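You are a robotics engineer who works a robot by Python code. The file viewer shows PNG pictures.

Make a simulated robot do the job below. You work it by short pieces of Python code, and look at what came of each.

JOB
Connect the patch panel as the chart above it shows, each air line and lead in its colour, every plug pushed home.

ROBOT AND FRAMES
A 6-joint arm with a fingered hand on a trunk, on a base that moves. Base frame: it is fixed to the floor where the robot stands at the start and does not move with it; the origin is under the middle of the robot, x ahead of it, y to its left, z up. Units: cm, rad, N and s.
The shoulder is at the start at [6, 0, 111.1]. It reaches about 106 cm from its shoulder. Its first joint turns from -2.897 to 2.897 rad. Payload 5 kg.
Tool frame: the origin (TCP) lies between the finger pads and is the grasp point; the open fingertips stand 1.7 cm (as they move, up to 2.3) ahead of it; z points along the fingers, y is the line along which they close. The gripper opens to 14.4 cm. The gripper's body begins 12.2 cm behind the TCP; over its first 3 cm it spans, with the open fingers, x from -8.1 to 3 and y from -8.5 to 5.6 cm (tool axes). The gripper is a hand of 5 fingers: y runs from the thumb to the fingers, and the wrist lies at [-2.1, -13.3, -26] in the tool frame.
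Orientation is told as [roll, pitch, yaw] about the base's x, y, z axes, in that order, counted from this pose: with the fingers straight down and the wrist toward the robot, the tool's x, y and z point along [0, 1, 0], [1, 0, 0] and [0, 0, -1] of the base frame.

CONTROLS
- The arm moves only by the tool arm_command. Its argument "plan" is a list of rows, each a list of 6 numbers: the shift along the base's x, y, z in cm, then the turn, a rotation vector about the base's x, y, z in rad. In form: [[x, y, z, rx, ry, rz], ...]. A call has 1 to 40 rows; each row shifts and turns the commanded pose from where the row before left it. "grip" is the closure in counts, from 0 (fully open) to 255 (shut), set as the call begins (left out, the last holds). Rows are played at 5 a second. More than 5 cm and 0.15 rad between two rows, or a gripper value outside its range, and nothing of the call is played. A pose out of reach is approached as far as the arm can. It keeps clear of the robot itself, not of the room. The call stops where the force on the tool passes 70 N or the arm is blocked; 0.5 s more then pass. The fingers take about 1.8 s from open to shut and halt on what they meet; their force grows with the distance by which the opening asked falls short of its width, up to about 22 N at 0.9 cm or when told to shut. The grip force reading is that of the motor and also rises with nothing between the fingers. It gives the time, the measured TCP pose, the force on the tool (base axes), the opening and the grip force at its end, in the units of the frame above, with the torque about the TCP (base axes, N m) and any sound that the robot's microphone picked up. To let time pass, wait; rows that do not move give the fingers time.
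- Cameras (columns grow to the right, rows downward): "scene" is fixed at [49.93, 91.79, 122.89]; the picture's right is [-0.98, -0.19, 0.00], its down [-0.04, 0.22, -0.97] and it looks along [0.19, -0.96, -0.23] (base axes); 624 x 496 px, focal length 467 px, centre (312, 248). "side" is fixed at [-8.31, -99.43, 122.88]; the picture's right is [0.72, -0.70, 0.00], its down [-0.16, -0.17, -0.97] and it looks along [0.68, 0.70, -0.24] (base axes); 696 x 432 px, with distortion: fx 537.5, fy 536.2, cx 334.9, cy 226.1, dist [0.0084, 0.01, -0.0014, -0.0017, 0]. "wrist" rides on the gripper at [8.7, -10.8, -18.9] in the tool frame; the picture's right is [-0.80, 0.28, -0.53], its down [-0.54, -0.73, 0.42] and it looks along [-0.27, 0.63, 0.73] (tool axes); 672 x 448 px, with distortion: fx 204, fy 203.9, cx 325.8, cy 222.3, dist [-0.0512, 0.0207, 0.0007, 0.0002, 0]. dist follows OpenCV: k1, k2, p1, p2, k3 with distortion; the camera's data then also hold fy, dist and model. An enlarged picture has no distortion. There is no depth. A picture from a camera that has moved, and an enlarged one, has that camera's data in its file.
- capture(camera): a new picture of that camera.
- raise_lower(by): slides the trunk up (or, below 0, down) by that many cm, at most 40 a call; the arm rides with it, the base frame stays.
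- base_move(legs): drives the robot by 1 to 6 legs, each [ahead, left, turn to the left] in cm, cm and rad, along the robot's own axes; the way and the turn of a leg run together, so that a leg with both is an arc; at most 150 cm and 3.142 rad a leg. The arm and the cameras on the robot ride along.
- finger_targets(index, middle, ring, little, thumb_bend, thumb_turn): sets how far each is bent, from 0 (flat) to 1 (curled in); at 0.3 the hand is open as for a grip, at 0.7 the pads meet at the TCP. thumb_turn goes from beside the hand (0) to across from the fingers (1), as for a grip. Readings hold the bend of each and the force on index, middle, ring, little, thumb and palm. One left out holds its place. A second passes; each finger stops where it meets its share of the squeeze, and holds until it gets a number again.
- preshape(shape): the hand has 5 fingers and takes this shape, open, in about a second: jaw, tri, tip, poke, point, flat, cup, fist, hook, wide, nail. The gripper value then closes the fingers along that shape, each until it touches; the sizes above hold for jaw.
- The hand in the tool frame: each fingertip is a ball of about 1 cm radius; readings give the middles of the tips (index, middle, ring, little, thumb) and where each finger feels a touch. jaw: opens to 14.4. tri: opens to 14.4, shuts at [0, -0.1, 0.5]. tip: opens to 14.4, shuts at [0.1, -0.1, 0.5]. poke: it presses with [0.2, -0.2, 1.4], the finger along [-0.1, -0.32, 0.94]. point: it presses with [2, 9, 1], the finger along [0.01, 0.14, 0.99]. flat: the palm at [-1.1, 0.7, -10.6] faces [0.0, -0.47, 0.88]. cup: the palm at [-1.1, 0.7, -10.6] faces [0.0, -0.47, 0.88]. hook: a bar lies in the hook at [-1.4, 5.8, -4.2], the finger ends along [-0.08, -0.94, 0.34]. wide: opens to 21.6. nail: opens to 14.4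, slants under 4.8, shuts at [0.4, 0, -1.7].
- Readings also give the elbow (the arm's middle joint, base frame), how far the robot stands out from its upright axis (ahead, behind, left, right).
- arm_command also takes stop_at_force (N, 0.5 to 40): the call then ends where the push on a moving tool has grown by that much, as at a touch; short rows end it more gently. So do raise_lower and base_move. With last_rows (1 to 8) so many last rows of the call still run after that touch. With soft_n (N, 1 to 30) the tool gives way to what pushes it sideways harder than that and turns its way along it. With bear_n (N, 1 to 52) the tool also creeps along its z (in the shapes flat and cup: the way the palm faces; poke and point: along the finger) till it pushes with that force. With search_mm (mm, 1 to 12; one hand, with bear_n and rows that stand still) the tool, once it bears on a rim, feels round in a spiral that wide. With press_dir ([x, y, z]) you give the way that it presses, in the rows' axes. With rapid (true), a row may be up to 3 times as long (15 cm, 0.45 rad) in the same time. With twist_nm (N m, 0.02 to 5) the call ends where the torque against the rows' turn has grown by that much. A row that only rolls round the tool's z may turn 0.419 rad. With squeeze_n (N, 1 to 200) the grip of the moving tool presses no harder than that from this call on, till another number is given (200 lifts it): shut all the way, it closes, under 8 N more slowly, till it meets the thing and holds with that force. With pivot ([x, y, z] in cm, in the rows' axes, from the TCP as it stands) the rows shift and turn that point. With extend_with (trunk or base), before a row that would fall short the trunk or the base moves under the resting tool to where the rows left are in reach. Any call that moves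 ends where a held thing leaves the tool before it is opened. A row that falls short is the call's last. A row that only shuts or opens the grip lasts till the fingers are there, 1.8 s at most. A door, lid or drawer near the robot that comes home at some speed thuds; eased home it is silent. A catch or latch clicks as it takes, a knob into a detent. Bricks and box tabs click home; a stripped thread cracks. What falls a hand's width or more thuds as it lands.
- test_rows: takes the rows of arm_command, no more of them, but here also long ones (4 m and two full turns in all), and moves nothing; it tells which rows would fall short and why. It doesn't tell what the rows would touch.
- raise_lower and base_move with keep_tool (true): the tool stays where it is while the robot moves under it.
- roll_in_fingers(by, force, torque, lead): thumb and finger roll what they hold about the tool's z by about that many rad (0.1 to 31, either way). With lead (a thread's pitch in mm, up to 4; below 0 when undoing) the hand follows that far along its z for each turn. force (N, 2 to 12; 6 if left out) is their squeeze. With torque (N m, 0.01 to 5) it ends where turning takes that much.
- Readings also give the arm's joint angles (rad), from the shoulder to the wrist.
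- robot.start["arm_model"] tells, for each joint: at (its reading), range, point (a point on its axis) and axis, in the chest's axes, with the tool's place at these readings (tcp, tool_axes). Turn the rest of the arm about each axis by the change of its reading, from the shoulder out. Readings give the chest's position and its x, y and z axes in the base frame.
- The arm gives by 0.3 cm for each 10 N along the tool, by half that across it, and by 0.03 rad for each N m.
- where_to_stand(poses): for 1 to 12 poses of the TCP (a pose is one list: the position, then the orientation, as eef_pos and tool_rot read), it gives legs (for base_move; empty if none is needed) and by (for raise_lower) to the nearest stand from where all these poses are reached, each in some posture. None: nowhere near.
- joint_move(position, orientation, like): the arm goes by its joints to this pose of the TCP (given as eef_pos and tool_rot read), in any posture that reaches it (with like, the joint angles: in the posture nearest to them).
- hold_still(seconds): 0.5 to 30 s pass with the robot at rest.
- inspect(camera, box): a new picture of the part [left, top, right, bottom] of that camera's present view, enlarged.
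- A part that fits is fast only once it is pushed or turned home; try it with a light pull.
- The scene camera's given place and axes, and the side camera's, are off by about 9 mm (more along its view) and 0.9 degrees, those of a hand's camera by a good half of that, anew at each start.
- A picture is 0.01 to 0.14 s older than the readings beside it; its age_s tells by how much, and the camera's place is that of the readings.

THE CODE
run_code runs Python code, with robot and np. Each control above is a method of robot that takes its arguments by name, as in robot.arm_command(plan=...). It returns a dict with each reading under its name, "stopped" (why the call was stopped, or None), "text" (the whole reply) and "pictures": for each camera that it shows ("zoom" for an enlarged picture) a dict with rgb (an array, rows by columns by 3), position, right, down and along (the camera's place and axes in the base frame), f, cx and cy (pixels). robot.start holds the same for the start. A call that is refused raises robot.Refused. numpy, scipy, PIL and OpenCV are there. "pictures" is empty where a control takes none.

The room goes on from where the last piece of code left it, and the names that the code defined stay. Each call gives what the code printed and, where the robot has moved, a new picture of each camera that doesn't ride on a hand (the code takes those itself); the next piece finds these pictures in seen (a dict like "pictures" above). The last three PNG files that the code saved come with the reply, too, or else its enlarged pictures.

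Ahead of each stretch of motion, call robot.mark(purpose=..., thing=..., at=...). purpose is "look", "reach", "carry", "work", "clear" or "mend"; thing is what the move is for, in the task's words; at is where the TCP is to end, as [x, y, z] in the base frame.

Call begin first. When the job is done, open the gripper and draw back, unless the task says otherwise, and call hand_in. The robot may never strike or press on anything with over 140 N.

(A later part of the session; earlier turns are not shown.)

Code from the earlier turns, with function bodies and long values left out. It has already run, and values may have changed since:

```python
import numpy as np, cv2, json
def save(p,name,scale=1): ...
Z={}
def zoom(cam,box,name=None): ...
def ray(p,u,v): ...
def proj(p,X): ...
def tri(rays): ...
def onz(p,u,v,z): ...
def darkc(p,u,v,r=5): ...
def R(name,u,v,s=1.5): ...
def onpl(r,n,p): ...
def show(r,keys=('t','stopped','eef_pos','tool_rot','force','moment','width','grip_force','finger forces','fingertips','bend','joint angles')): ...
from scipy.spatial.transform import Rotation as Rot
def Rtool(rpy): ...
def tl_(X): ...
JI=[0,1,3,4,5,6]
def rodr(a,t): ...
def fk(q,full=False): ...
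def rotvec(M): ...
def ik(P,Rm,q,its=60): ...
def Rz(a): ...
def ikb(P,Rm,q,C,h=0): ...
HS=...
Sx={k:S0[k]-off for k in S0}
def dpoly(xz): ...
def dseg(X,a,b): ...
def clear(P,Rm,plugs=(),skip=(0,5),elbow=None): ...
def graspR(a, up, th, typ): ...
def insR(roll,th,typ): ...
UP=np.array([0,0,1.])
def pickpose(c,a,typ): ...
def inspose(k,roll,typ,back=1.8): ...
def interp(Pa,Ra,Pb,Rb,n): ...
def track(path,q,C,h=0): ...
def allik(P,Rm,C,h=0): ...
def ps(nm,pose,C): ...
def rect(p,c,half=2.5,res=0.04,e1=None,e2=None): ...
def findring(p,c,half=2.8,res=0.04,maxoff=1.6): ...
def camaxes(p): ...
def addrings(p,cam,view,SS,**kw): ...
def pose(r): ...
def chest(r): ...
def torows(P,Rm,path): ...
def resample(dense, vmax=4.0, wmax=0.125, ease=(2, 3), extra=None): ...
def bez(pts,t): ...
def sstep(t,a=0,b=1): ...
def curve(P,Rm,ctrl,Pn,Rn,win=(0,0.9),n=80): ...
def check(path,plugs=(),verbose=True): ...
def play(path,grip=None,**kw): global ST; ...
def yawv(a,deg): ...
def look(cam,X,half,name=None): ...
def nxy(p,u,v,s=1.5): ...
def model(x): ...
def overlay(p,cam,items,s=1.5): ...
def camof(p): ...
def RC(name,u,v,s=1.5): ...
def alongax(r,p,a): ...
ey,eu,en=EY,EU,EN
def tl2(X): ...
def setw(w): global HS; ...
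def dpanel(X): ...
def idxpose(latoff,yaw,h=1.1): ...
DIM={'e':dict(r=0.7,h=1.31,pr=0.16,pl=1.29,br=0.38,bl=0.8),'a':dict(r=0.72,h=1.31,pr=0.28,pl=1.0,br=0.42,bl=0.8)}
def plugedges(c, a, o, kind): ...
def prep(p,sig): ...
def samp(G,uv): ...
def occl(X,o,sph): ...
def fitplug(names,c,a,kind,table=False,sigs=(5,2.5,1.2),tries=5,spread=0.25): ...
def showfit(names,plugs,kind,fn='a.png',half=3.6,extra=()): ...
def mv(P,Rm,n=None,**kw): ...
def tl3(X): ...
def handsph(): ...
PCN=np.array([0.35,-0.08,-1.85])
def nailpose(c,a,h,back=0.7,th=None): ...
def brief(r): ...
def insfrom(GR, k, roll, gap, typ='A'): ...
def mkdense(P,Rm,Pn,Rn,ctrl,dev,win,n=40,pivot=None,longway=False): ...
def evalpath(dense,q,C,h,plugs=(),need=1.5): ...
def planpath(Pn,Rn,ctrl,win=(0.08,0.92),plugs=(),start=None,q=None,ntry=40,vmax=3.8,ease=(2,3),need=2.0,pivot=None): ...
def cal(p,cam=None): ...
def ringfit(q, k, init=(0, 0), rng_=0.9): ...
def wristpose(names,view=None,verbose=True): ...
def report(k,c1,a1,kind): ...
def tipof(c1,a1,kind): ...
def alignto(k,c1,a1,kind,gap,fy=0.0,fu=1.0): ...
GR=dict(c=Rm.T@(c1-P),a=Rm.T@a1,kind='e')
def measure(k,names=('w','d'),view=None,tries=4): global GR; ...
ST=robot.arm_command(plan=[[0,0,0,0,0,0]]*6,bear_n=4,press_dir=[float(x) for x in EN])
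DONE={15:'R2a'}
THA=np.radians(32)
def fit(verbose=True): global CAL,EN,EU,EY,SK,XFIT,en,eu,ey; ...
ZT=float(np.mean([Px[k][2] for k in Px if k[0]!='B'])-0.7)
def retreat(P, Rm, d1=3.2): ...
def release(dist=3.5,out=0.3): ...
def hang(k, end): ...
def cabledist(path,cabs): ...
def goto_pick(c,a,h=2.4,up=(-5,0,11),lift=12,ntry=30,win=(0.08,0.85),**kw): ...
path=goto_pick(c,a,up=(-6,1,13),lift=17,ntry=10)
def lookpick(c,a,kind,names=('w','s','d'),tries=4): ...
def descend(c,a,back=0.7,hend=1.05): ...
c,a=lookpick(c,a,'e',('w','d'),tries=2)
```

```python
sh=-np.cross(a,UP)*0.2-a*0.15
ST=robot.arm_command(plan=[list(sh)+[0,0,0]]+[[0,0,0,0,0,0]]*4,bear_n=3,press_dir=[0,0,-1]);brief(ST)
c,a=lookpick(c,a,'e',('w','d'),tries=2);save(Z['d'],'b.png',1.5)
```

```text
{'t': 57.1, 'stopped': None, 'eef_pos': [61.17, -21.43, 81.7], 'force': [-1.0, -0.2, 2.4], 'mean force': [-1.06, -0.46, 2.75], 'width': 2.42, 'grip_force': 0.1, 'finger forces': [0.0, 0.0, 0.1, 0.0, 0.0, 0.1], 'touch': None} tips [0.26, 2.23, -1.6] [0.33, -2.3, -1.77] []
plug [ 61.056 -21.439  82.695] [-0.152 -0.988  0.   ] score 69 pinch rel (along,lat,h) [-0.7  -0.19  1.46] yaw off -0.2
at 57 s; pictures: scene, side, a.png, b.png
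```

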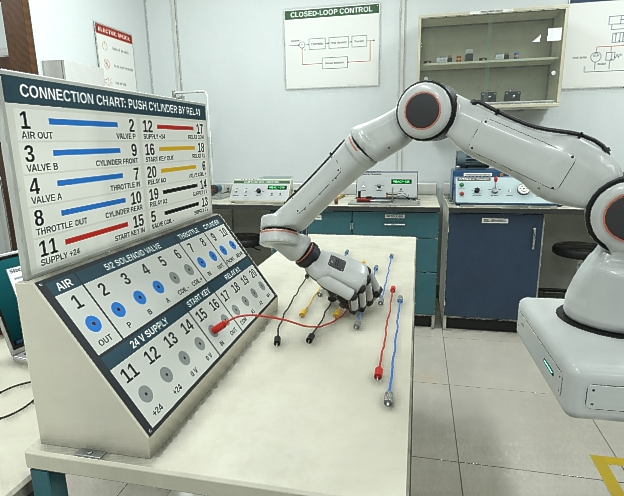

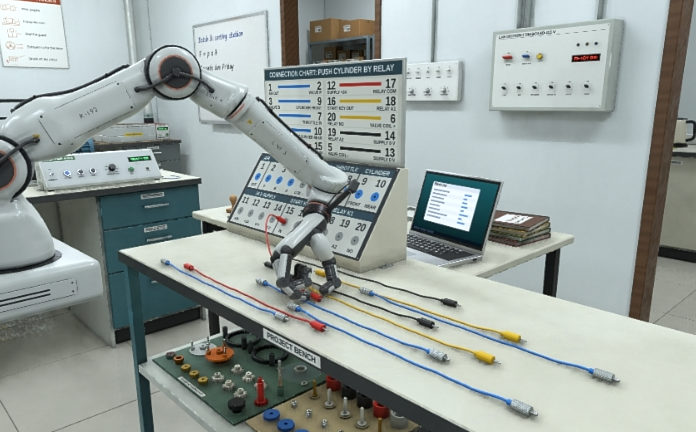

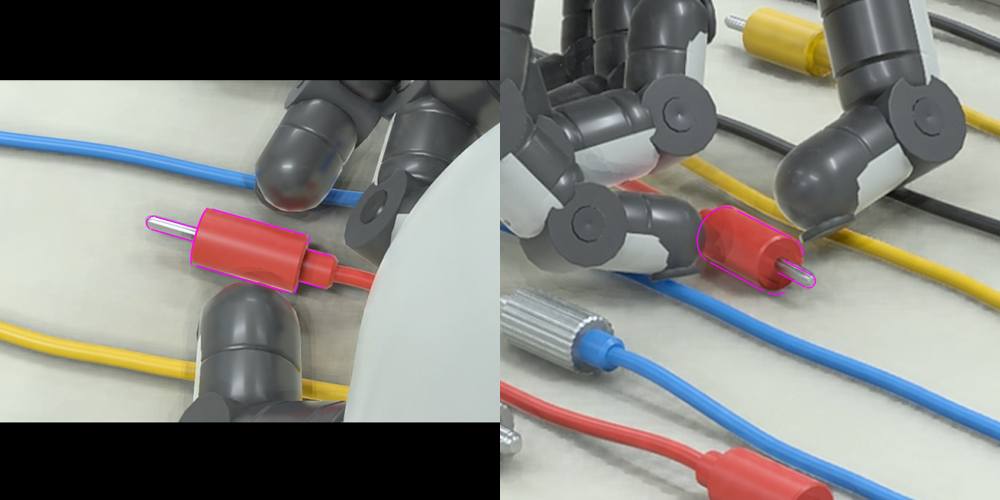

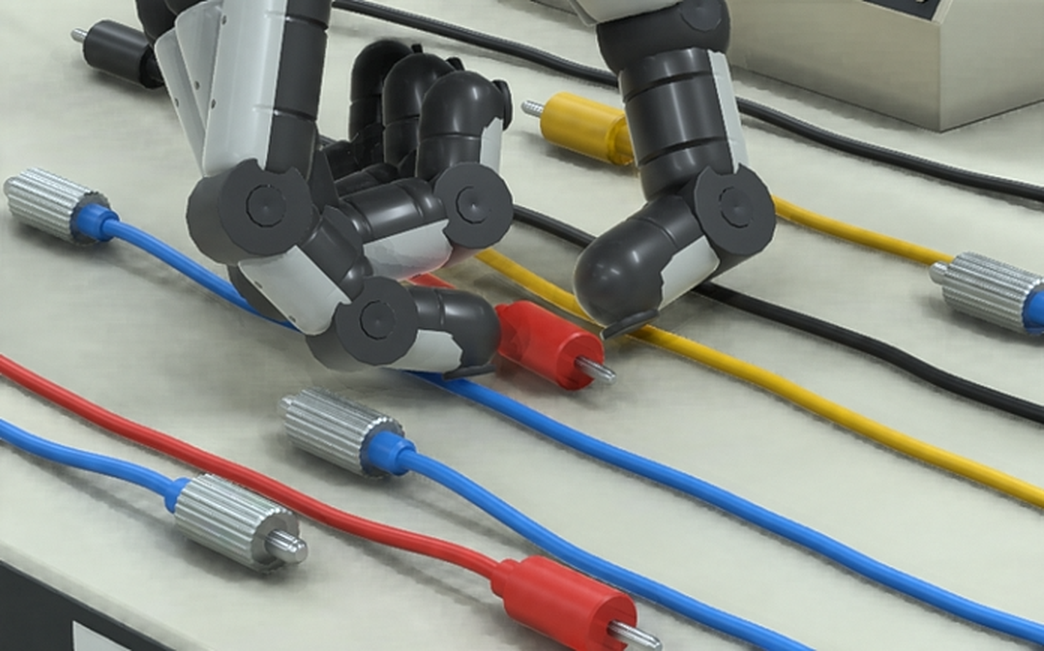

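```python
sh=np.cross(a,UP)*0.08
ST=robot.arm_command(plan=[list(sh)+[0,0,0]]+[[0,0,0,0,0,0]]*4,grip=229,squeeze_n=5,bear_n=4,press_dir=[0,0,-1]);brief(ST)
c,a=lookpick(c,a,'e',('w','d'),tries=2);save(Z['d'],'b.png',1.5)
```

```text
{'t': 59.0, 'stopped': None, 'eef_pos': [61.19, -21.46, 81.72], 'force': [1.5, -0.1, 4.6], 'mean force': [-0.15, 0.76, 3.2], 'width': 1.46, 'grip_force': 0.0, 'finger forces': [0.0, 0.0, 0.0, 0.0, 0.0, 0.0], 'touch': None} tips [0.31, 1.67, -1.56] [0.3, -1.74, -1.8] []
plug [ 60.978 -21.478  82.695] [-0.152 -0.988  0.   ] score 59 pinch rel (along,lat,h) [-0.72 -0.29  1.48] yaw off -0.2
at 59 s; pictures: scene, side, a.png, b.png
```

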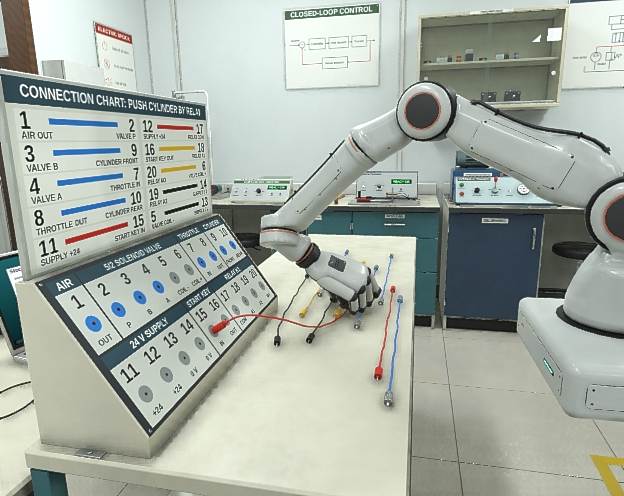

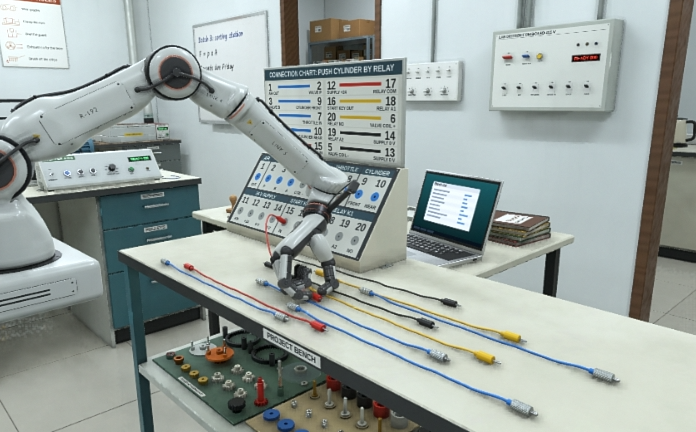

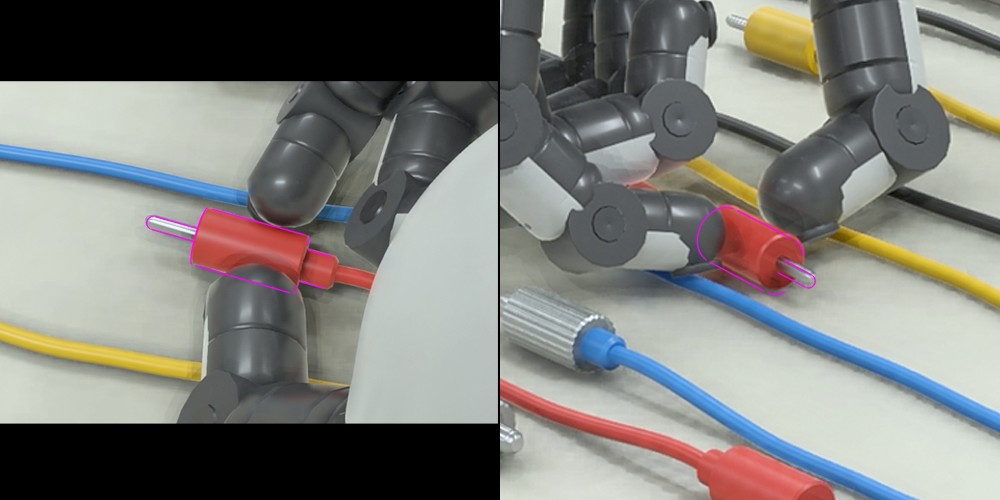

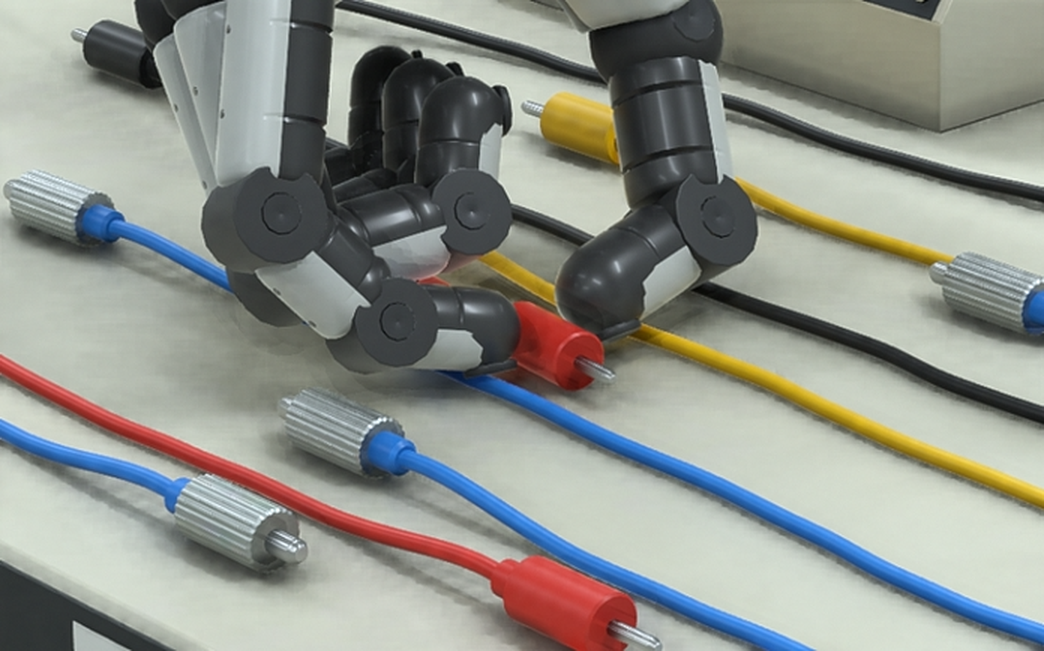

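```python
ST=robot.arm_command(plan=[[0,0,0,0,0,0]]*3,grip=255,squeeze_n=5,bear_n=4,press_dir=[0,0,-1]);brief(ST)
robot.mark(purpose='carry',thing='red lead, other plug',at=[61.2,-21.4,84.5])
ST=robot.arm_command(plan=[[0,0,0.5,0,0,0]]+[[0,0,0.8,0,0,0]]*3);brief(ST)
def inhand(kind,names=('w','d'),init=None,tries=4):
    global GR
    P,Rm=pose(ST);at=np.array([np.cos(THA),0,np.sin(THA)]);wt=np.array([-np.sin(THA),0,np.cos(THA)])
    ct=PCN+at*0.7+wt*0.65
    if init: ct,at=init['c'],init['a']
    for n,cam in (('w','wrist'),('s','scene'),('d','side')):
        if n in names: look(cam,P+Rm@ct,4,n)
    c1,a1,s=fitplug(list(names),P+Rm@ct,Rm@at,kind,tries=tries,spread=0.2);showfit(list(names),[(c1,a1)],kind,half=4)
    GR=dict(c=Rm.T@(c1-P),a=Rm.T@a1,kind=kind);a_=GR['a'];w_=np.array([-a_[2],0,a_[0]])
    print('in hand',GR,'theta %.1f'%np.degrees(np.arctan2(a_[2],a_[0])),'ahead of balls %.2f'%((GR['c']-PCN)@a_),'offset %.2f'%((GR['c']-PCN)@w_),'score %.0f'%s)
inhand('e');save(Z['d'],'b.png',1.5)
```

```text
{'t': 60.7, 'stopped': None, 'eef_pos': [61.08, -21.46, 81.69], 'force': [-1.9, 0.2, 4.7], 'mean force': [-1.42, 0.24, 3.35], 'width': 0.92, 'grip_force': 5.1, 'finger forces': [3.9, 0.0, 0.1, 0.0, 3.5, 0.0], 'touch': [[0.18, 0.57, -1.29], None, None, None, [0.22, -0.64, -1.45]]} tips [0.53, 1.36, -1.63] [0.27, -1.52, -1.82] []
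{'t': 62.1, 'stopped': None, 'eef_pos': [60.93, -21.42, 84.29], 'force': [-0.1, 0.0, -0.8], 'mean force': None, 'width': 0.9, 'grip_force': 4.8, 'finger forces': [2.8, 0.1, 0.1, 0.0, 2.9, 0.0], 'touch': [[0.13, 0.63, -1.4], None, None, None, [0.12, -0.56, -1.42]]} tips [0.53, 1.36, -1.63] [0.27, -1.52, -1.82] []
in hand {'c': array([ 0.522, -0.149, -1.06 ]), 'a': array([ 0.852, -0.053,  0.521]), 'kind': 'e'} theta 31.5 ahead of balls 0.56 offset 0.58 score 93
at 62 s; pictures: scene, side, a.png, b.png
```

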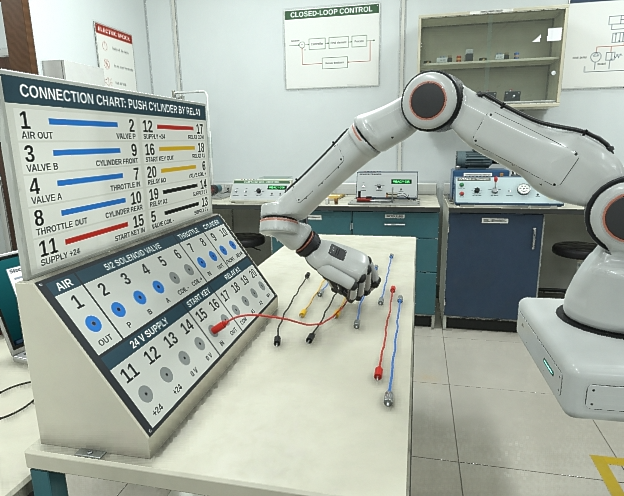

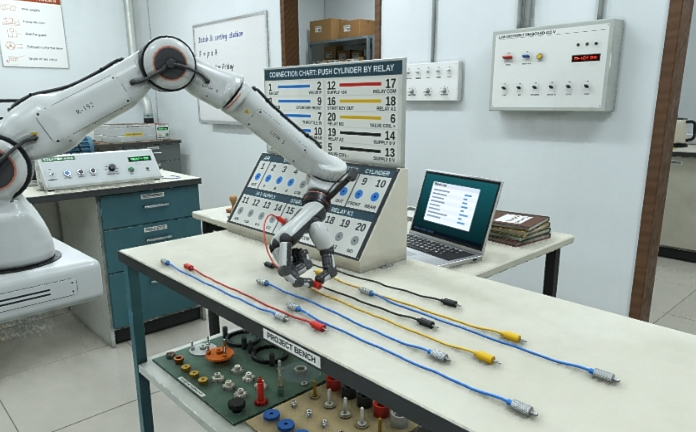

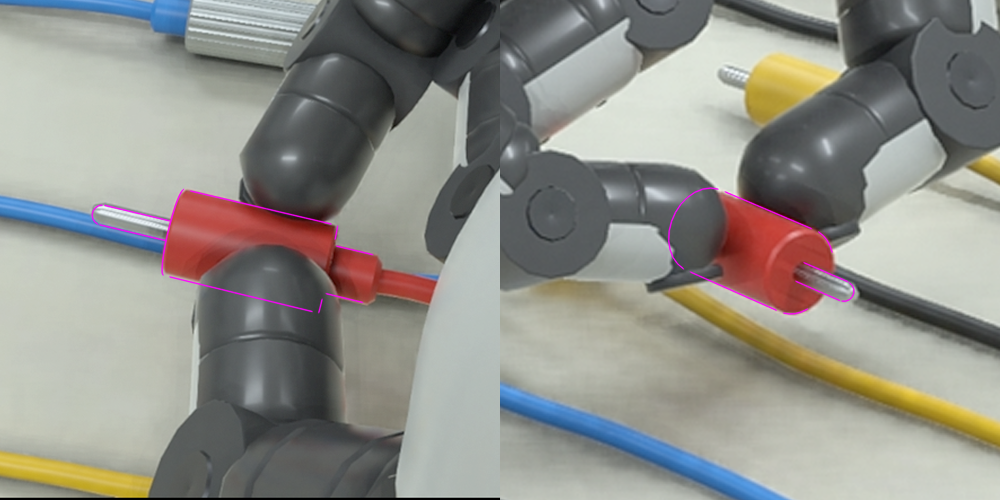

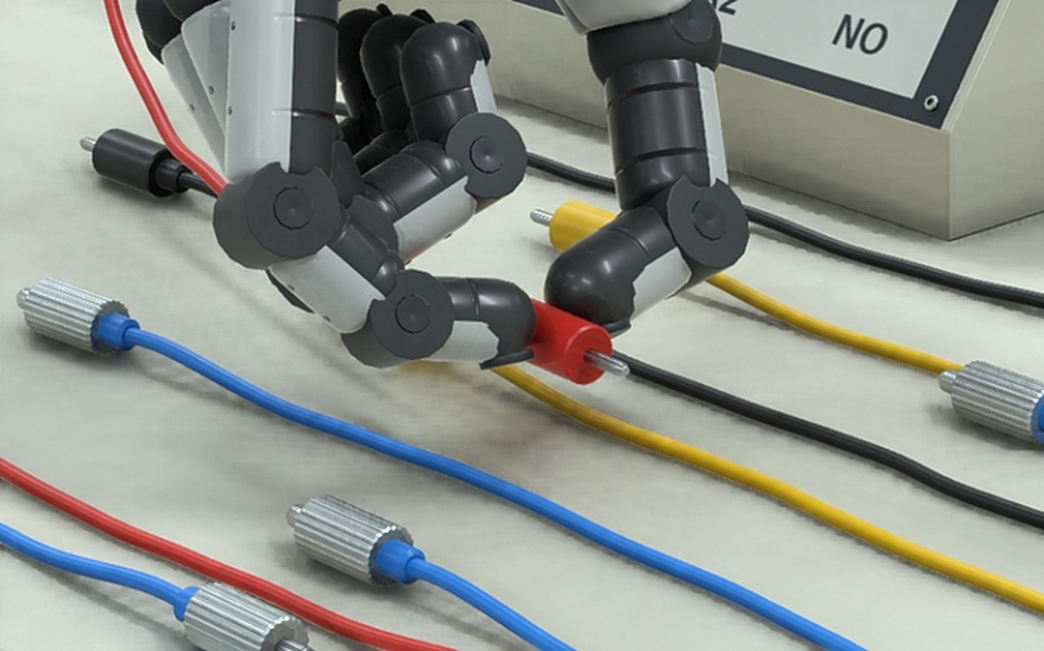

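```python
def clearinfo(k,roll,GR):
    Pi,Ri=insfrom(GR,k,roll,-1.75);X=Pi+HS[:,:3]@Ri.T;dp=dpanel(X)-HS[:,3];dt=X[:,2]-ZT-HS[:,3]
    nb={j:round(float((dseg(X,Sx[j],Sx[j]+en*4.0)-0.7-HS[:,3]).min()),1) for j in DONE if j!=k};nb={j:v for j,v in nb.items() if v<2.5}
    print(k,roll,'panel %.1f(%d) cam %.1f table %.1f(%d)'%(dp.min(),dp.argmin(),dp[27],dt.min(),dt.argmin()),nb,'  '.join(str(s[JI].round(2)) for s in allik(Pi,Ri,chest(ST)[0])))
setw(1.2)
for roll in (-105,-95,-80,-60,75): clearinfo(11,roll,GR)
def carry(k,roll,gap=0.8,up=(0,0,12),out=10,ntry=30,mid=None,**kw):
    Pi,Ri=insfrom(GR,k,roll,gap);P,Rm=pose(ST);setw(1.2)
    ctrl=[P+Rm@PCN+np.array(up)]+([] if mid is None else [np.array(m,float) for m in mid])+[Pi+Ri@PCN+EN*out+[0,0,2]]
    path=planpath(Pi,Ri,ctrl,plugs=list(DONE),ntry=ntry,**kw);e,dq,cl,qs=check(path,list(DONE))
    print(robot.test_rows(plan=torows(P,Rm,path))['text'].split('\n')[0]);return path
path=carry(11,-100,up=(1,9,16),out=14)
print([round(float(np.linalg.norm(P+Rm@GR['c']-SK[15])),1) for P,Rm in path]);print(np.array([P for P,_ in path])[::3].round(1))
```

```text
11 -105 panel 0.1(6) cam 0.7 table 1.7(2) {15: 2.1} [-0.06  0.86  1.54  0.93  1.22  1.44]  [-0.06  0.86  1.54 -1.54 -1.22 -1.03]
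11 -95 panel 0.1(6) cam 0.7 table 2.0(2) {} [-0.08  0.85  1.45  0.71  1.22  1.57]  [-0.08  0.85  1.45 -1.76 -1.22 -0.89]
11 -80 panel 0.1(6) cam 0.7 table 2.7(2) {} [-0.13  0.87  1.29  0.36  1.3   1.73]  [-0.13  0.87  1.29 -2.05 -1.3  -0.68]
11 -60 panel 0.1(6) cam 0.7 table 4.0(1) {} [-0.22  0.95  1.04 -0.08  1.52  1.81]  [-0.22  0.95  1.04 -2.33 -1.52 -0.44]
11 75 panel 0.1(6) cam 18.0 table 2.3(27) {} [-0.76  1.5   0.63 -2.37  2.27  0.96]  [-0.76  1.5   0.63  2.41 -2.27 -0.54]
plan cost 23.4 dev [0. 0. 0.] False min|q6| 1.17
rows 21 ikerr 0.000 max dq 0.17 clear table/panel/plugs [3.3 2.7 4.1] end q [-0.07  0.78  1.59  0.84  1.2   1.49]
every row is in reach
[43.1, 41.2, 38.5, 35.7, 32.8, 30.0, 27.3, 24.8, 22.4, 20.4, 18.7, 17.5, 16.9, 17.0, 17.6, 18.7, 20.2, 21.7, 22.6, 22.7, 22.6]
[[ 61.  -20.6  85.6]
 [ 62.4 -12.1  91.6]
 [ 64.5  -1.5  94.8]
 [ 66.9   9.5  96.4]
 [ 69.8  20.5  96.9]
 [ 73.5  31.   96.2]
 [ 79.2  39.2  92.8]]
at 62 s; pictures: scene, side
```

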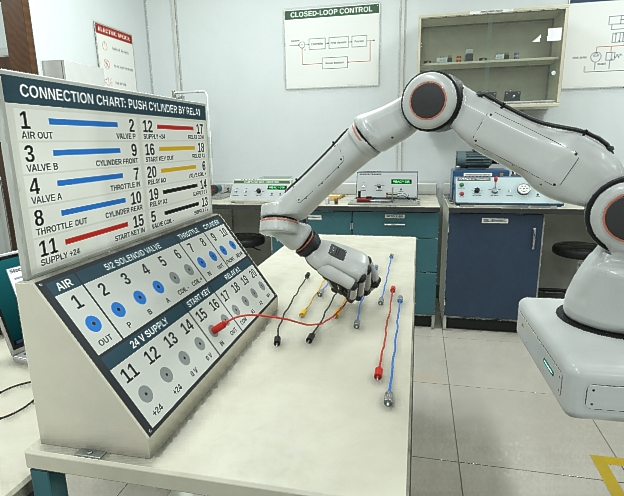

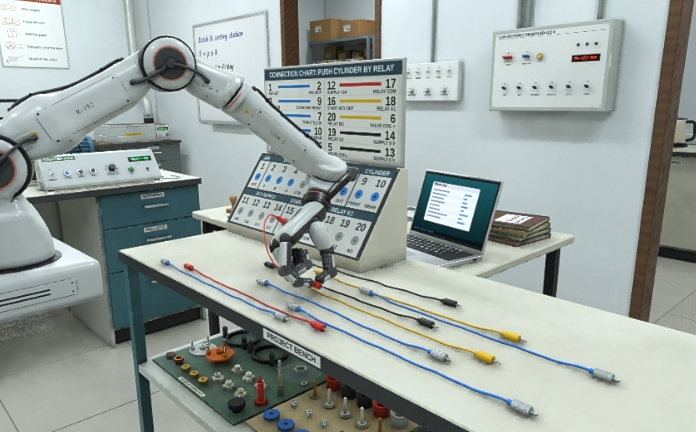

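```python
path=carry(11,-80,up=(1,9,16),out=14,ntry=6)
robot.mark(purpose='carry',thing='red lead plug to socket 11',at=[float(x) for x in path[-1][0]])
play(path,grip=255,squeeze_n=12);brief(ST)
c1,a1=measure(11,('w','s'),view='w6',tries=6);save(Z['s'],'b.png',1.5)
```

```text
plan cost 21.8 dev [0. 0. 0.] False min|q6| 1.27
rows 21 ikerr 0.000 max dq 0.12 clear table/panel/plugs [4.2 2.7 9.6] end q [-0.14  0.79  1.39  0.38  1.28  1.73]
every row is in reach
t 66.8 stopped None pos [81.55 39.9  90.87] err [0.22 0.02 0.43] rot err [-0.    -0.005  0.003] F [-0.4, -0.2, 0.1] w 0.62 ff [4.8, 0.0, 0.0, 0.0, 4.6, 0.0] q [-0.14  0.79  1.38  0.37  1.29  1.73] chest z 111.08
{'t': 66.8, 'stopped': None, 'eef_pos': [81.55, 39.9, 90.87], 'force': [-0.4, -0.2, 0.1], 'mean force': None, 'width': 0.62, 'grip_force': 5.5, 'finger forces': [4.8, 0.0, 0.0, 0.0, 4.6, 0.0], 'touch': [[0.18, 0.63, -1.12], None, None, None, [0.15, -0.55, -1.34]]} tips [0.41, 1.33, -1.59] [0.34, -1.36, -1.76] []
wrist rings [11, 12, 13] corr [ 0.122  0.024  0.099  0.001 -0.001 -0.   ] res 0.004961827588850332
tip (y,u,n) [0.03 0.29 0.55] axis err deg (y,u) [-4.5 -1.2] tool c [ 0.683 -0.064 -0.7  ] a [ 0.89  -0.016  0.455]
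at 67 s; pictures: scene, side, a.png, b.png
```

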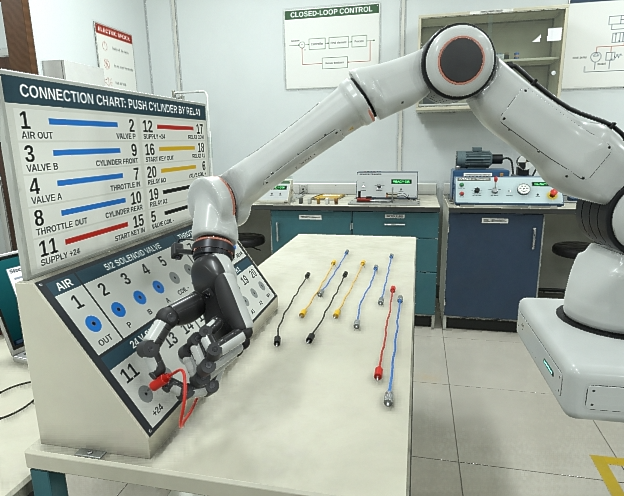

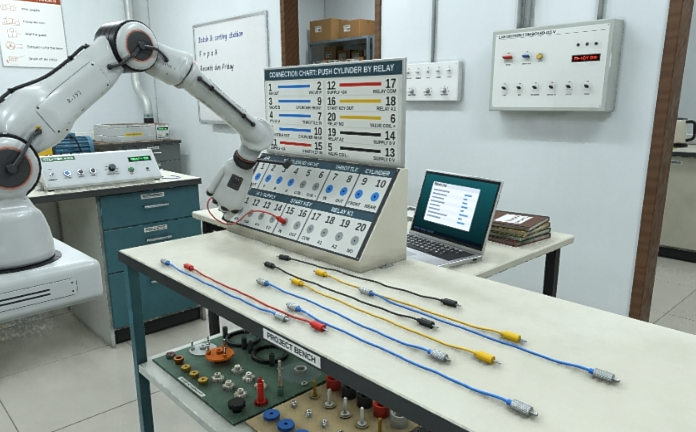

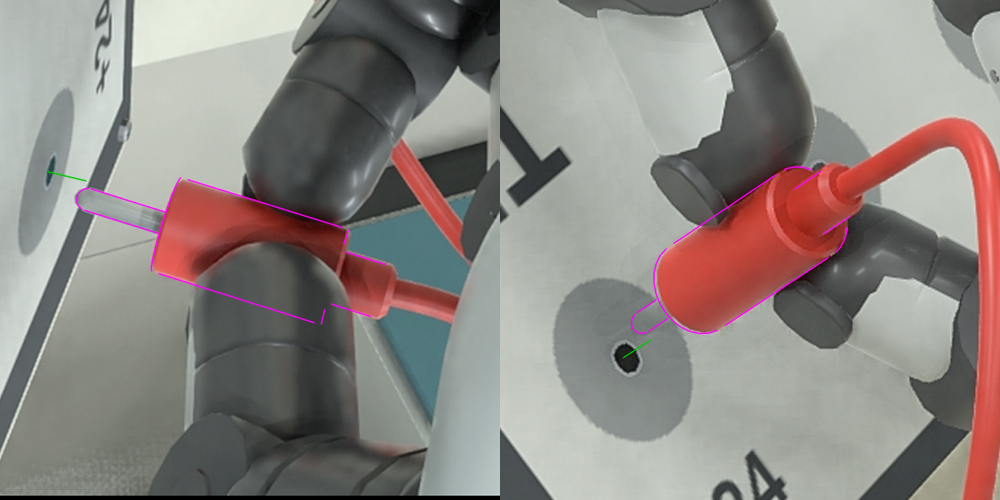

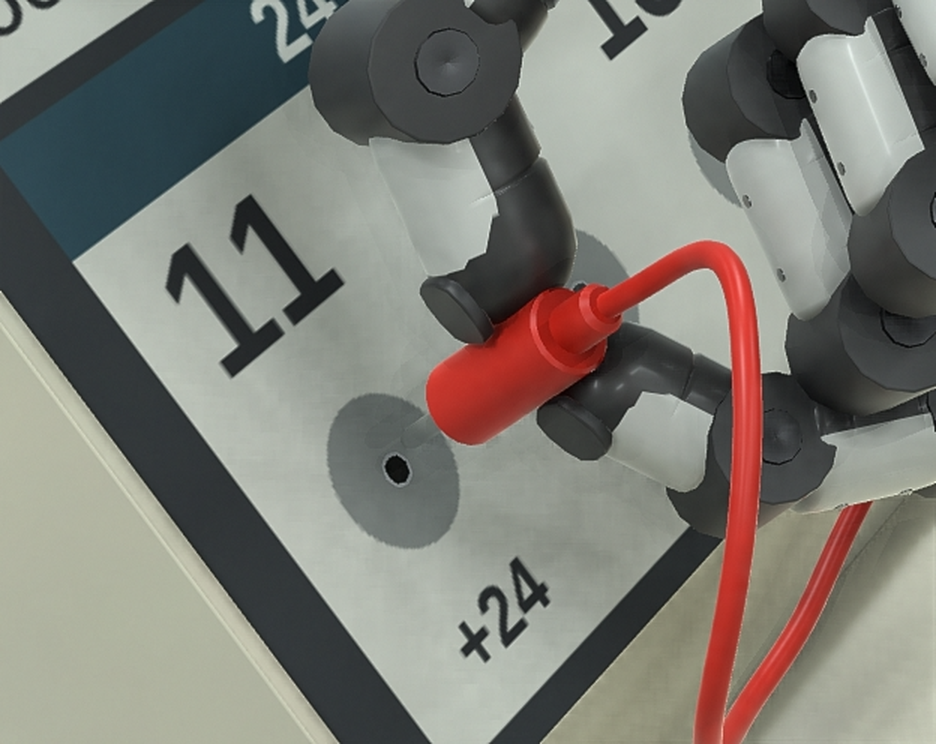

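```python
def heard(r): return [l for l in r['text'].split('\n') if l.startswith('heard')]
def feed(k,c1,a1,kind,fy=0.0,fu=1.0,depth=0.95):
    P,Rm=pose(ST);Pn,Rn=alignto(k,c1,a1,kind,0.25,fy,fu);an=Rn@Rm.T@a1;D=DIM[kind]
    side=(an+EN*(-(an@EN)))*(D['h']+D['pl'])*0.8   # shift that brings the body onto the axis once the tip is in
    path=[(P+(Pn-P)*0.6,Rot.from_rotvec(rotvec(Rn@Rm.T)*0.6).as_matrix()@Rm),(Pn,Rn),(Pn-EN*0.05,Rn)]
    for d in np.arange(0.0,depth+0.01,0.19): path.append((Pn-EN*(0.25+d)+side*sstep(d,0.15,0.7),Rn))
    robot.mark(purpose='work',thing='plug into socket %d'%k,at=[float(x) for x in Pn-EN*1.6])
    play(path,stop_at_force=5);P2,R2=pose(ST);d=-(P2-Pn)@EN-0.25
    print('depth by arm %.2f'%d,'F',round(float(np.array(ST['force'])@EN),1),ST['moment'],heard(ST));return d
d=feed(11,c1,a1,'e');brief(ST)
c1,a1=measure(11,('w','s'),tries=3);save(Z['s'],'b.png',1.5)
```

```text
t 69.6 stopped stopped in row 9: the force on the tool changed by as much as was asked; the commanded pose now lies on the row's line, as far along as the tool got pos [82.39 39.73 89.61] err [-0.18  0.06 -0.11] rot err [-0.001  0.001  0.001] F [2.0, -0.6, 1.1] w 0.69 ff [10.0, 0.1, 0.1, 0.0, 11.2, 0.1] q [-0.13  0.82  1.36  0.39  1.26  1.71] chest z 111.07
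depth by arm 0.86 F -1.0 [-0.02, -0.04, 0.02] []
{'t': 69.6, 'stopped': "stopped in row 9: the force on the tool changed by as much as was asked; the commanded pose now lies on the row's line, as far along as the tool got", 'eef_pos': [82.39, 39.73, 89.61], 'force': [2.0, -0.6, 1.1], 'mean force': None, 'width': 0.69, 'grip_force': 12.1, 'finger forces': [10.0, 0.1, 0.1, 0.0, 11.2, 0.1], 'touch': [[-0.04, 0.7, -0.97], None, None, None, [0.18, -0.68, -0.97]]} tips [0.41, 1.33, -1.59] [0.11, -1.54, -1.75] []
wrist rings [11, 11, 12, 13] corr [ 0.133 -0.041  0.079  0.001 -0.001 -0.001] res 0.022549463944937287
tip (y,u,n) [ 0.03 -0.03 -0.44] axis err deg (y,u) [-2.2  3.2] tool c [ 0.305 -0.067 -0.892] a [ 0.872 -0.078  0.482]
at 70 s; pictures: scene, side, a.png, b.png
```

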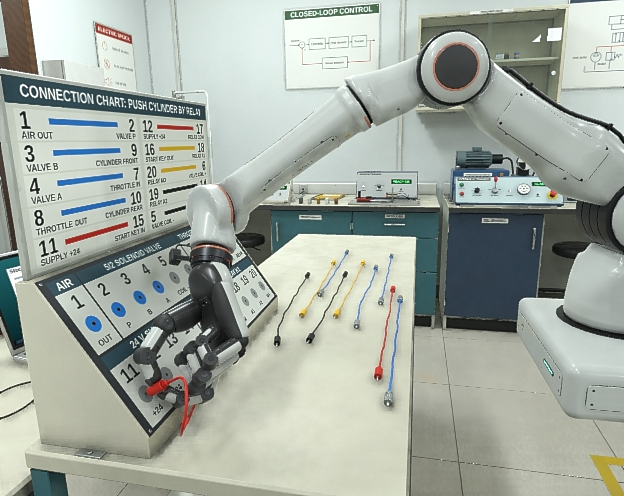

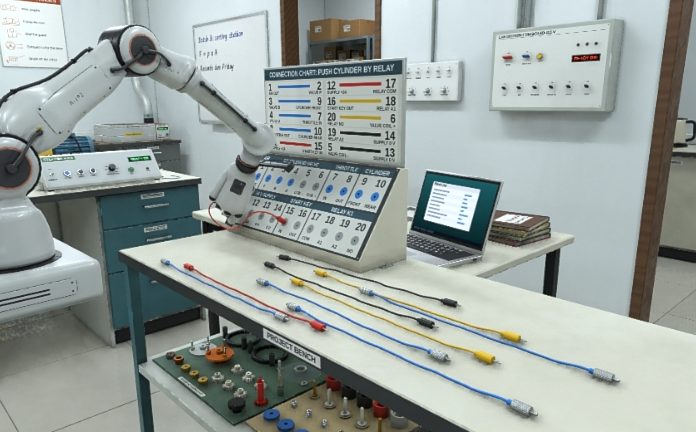

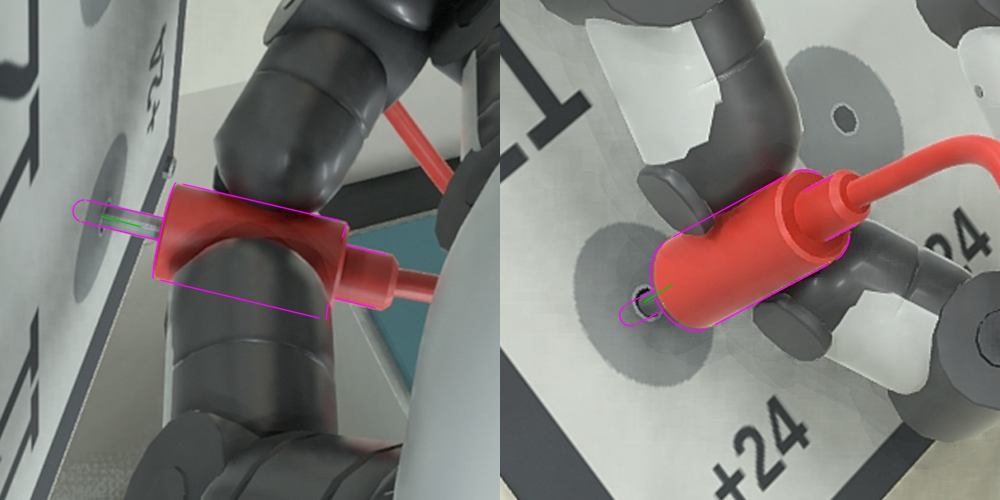

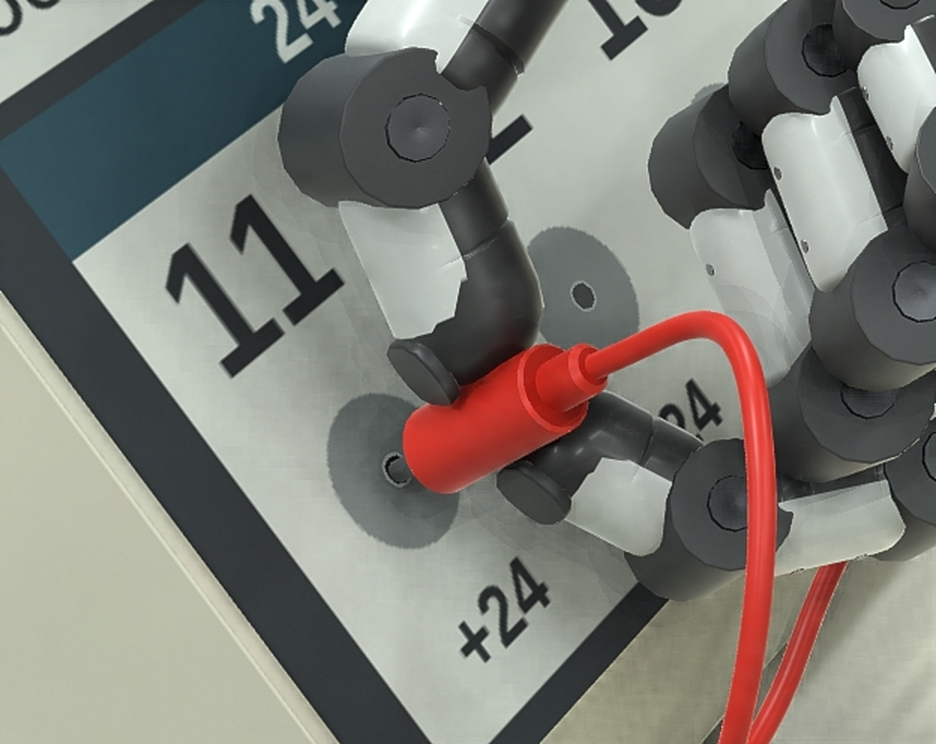

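```python
def press(k,c1=None,n=7,F=20):
    global ST
    sh=np.zeros(3)
    if c1 is not None: d=c1-SK[k];sh=-(d@EY)*EY-(d@EU)*EU
    P0b,_=pose(ST)
    ST=robot.arm_command(plan=[list(sh/2)+[0,0,0]]*2+[[0,0,0,0,0,0]]*(n-2),grip=255,squeeze_n=200,bear_n=F,press_dir=[float(x) for x in -EN])
    print('press: F %.1f'%(np.array(ST['force'])@EN),'moved %.2f'%((pose(ST)[0]-P0b)@EN),'M',ST['moment'],'ff',ST['finger forces'],'stopped',ST['stopped'],heard(ST));return heard(ST)
press(11,c1,n=9);brief(ST)
c1,a1=measure(11,('w','s'),tries=3);save(Z['s'],'b.png',1.5)
```

```text
press: F 15.4 moved -1.26 M [-0.12, -0.02, -0.08] ff [20.1, 0.0, 0.1, 0.1, 20.6, 0.0] stopped None ['heard: snap']
{'t': 71.6, 'stopped': None, 'eef_pos': [83.43, 39.61, 88.91], 'force': [-11.9, 1.5, 9.8], 'mean force': [-7.59, 1.22, 7.28], 'width': 0.68, 'grip_force': 21.7, 'finger forces': [20.1, 0.0, 0.1, 0.1, 20.6, 0.0], 'touch': [[-0.04, 0.68, -0.93], None, None, None, [0.03, -0.66, -0.96]]} tips [0.55, 1.3, -1.62] [0.16, -1.41, -1.86] ['heard: snap']
wrist rings [11, 12, 13] corr [ 0.09   0.085  0.028  0.    -0.    -0.   ] res 0.0045028270323178715
tip (y,u,n) [-0.32 -0.09 -1.44] axis err deg (y,u) [-4.5 -0. ] tool c [ 0.177 -0.105 -1.16 ] a [ 0.89  -0.02   0.456]
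at 72 s; pictures: scene, side, a.png, b.png
```

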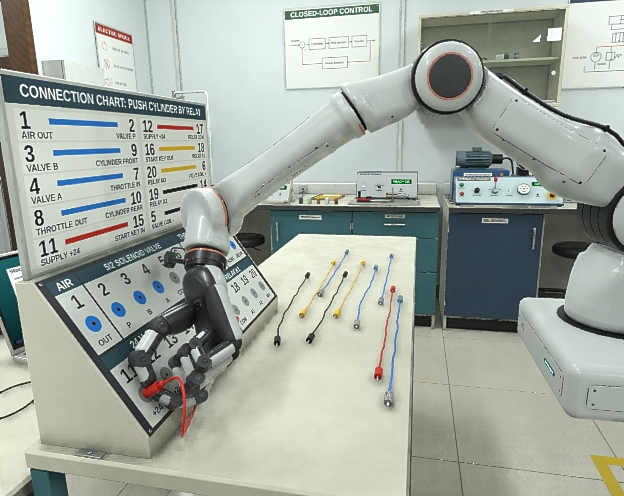

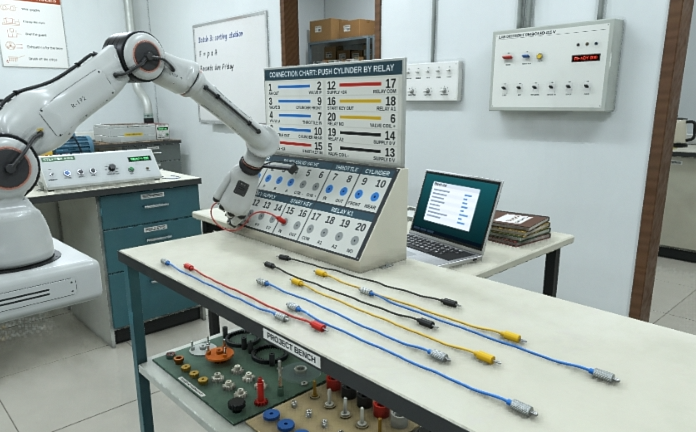

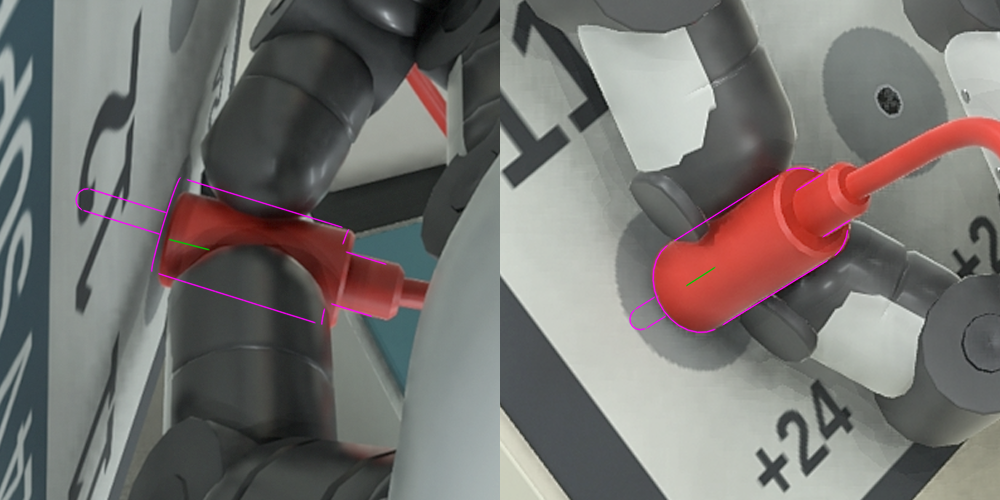

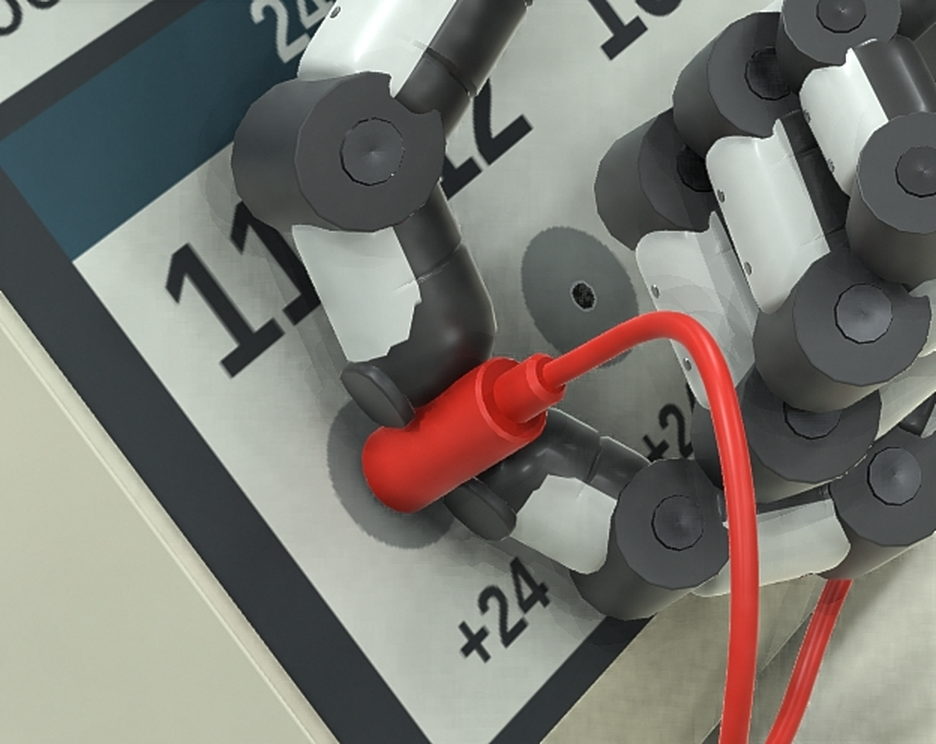

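```python
def pull(k,n=7):
    global ST
    P0b,_=pose(ST)
    ST=robot.arm_command(plan=[[0,0,0,0,0,0]]*n,bear_n=6,press_dir=[float(x) for x in EN])
    print('pull: F %.1f'%(np.array(ST['force'])@EN),'moved %.2f'%((pose(ST)[0]-P0b)@EN),heard(ST))
def seated(k,kind,names=('s','d'),fn='a.png'):
    D=DIM[kind];X=SK[k]+EN*D['h']
    for n,cam in (('w','wrist'),('s','scene'),('d','side')):
        if n in names: look(cam,X,4,n)
    showfit(list(names),[(X+EN*0.04,-EN)],kind,fn=fn,half=3.6)
pull(11);release();DONE[11]='R2b'
seated(11,'e',('w','s'))
save(look('scene',np.array([76,20,85.]),20,'s'),'b.png',1.5)
```

```text
pull: F -6.7 moved 0.40 []
t 76.8 stopped None pos [80.2  37.05 91.83] err [-0.14 -0.23  0.21] rot err [ 0.    -0.001 -0.006] F [-0.2, -0.5, -0.2] w 2.43 ff [0.0, 0.0, 0.0, 0.0, 0.0, 0.1] q [-0.1   0.72  1.48  0.38  1.27  1.67] chest z 110.97
at 77 s; pictures: scene, side, a.png, b.png
```

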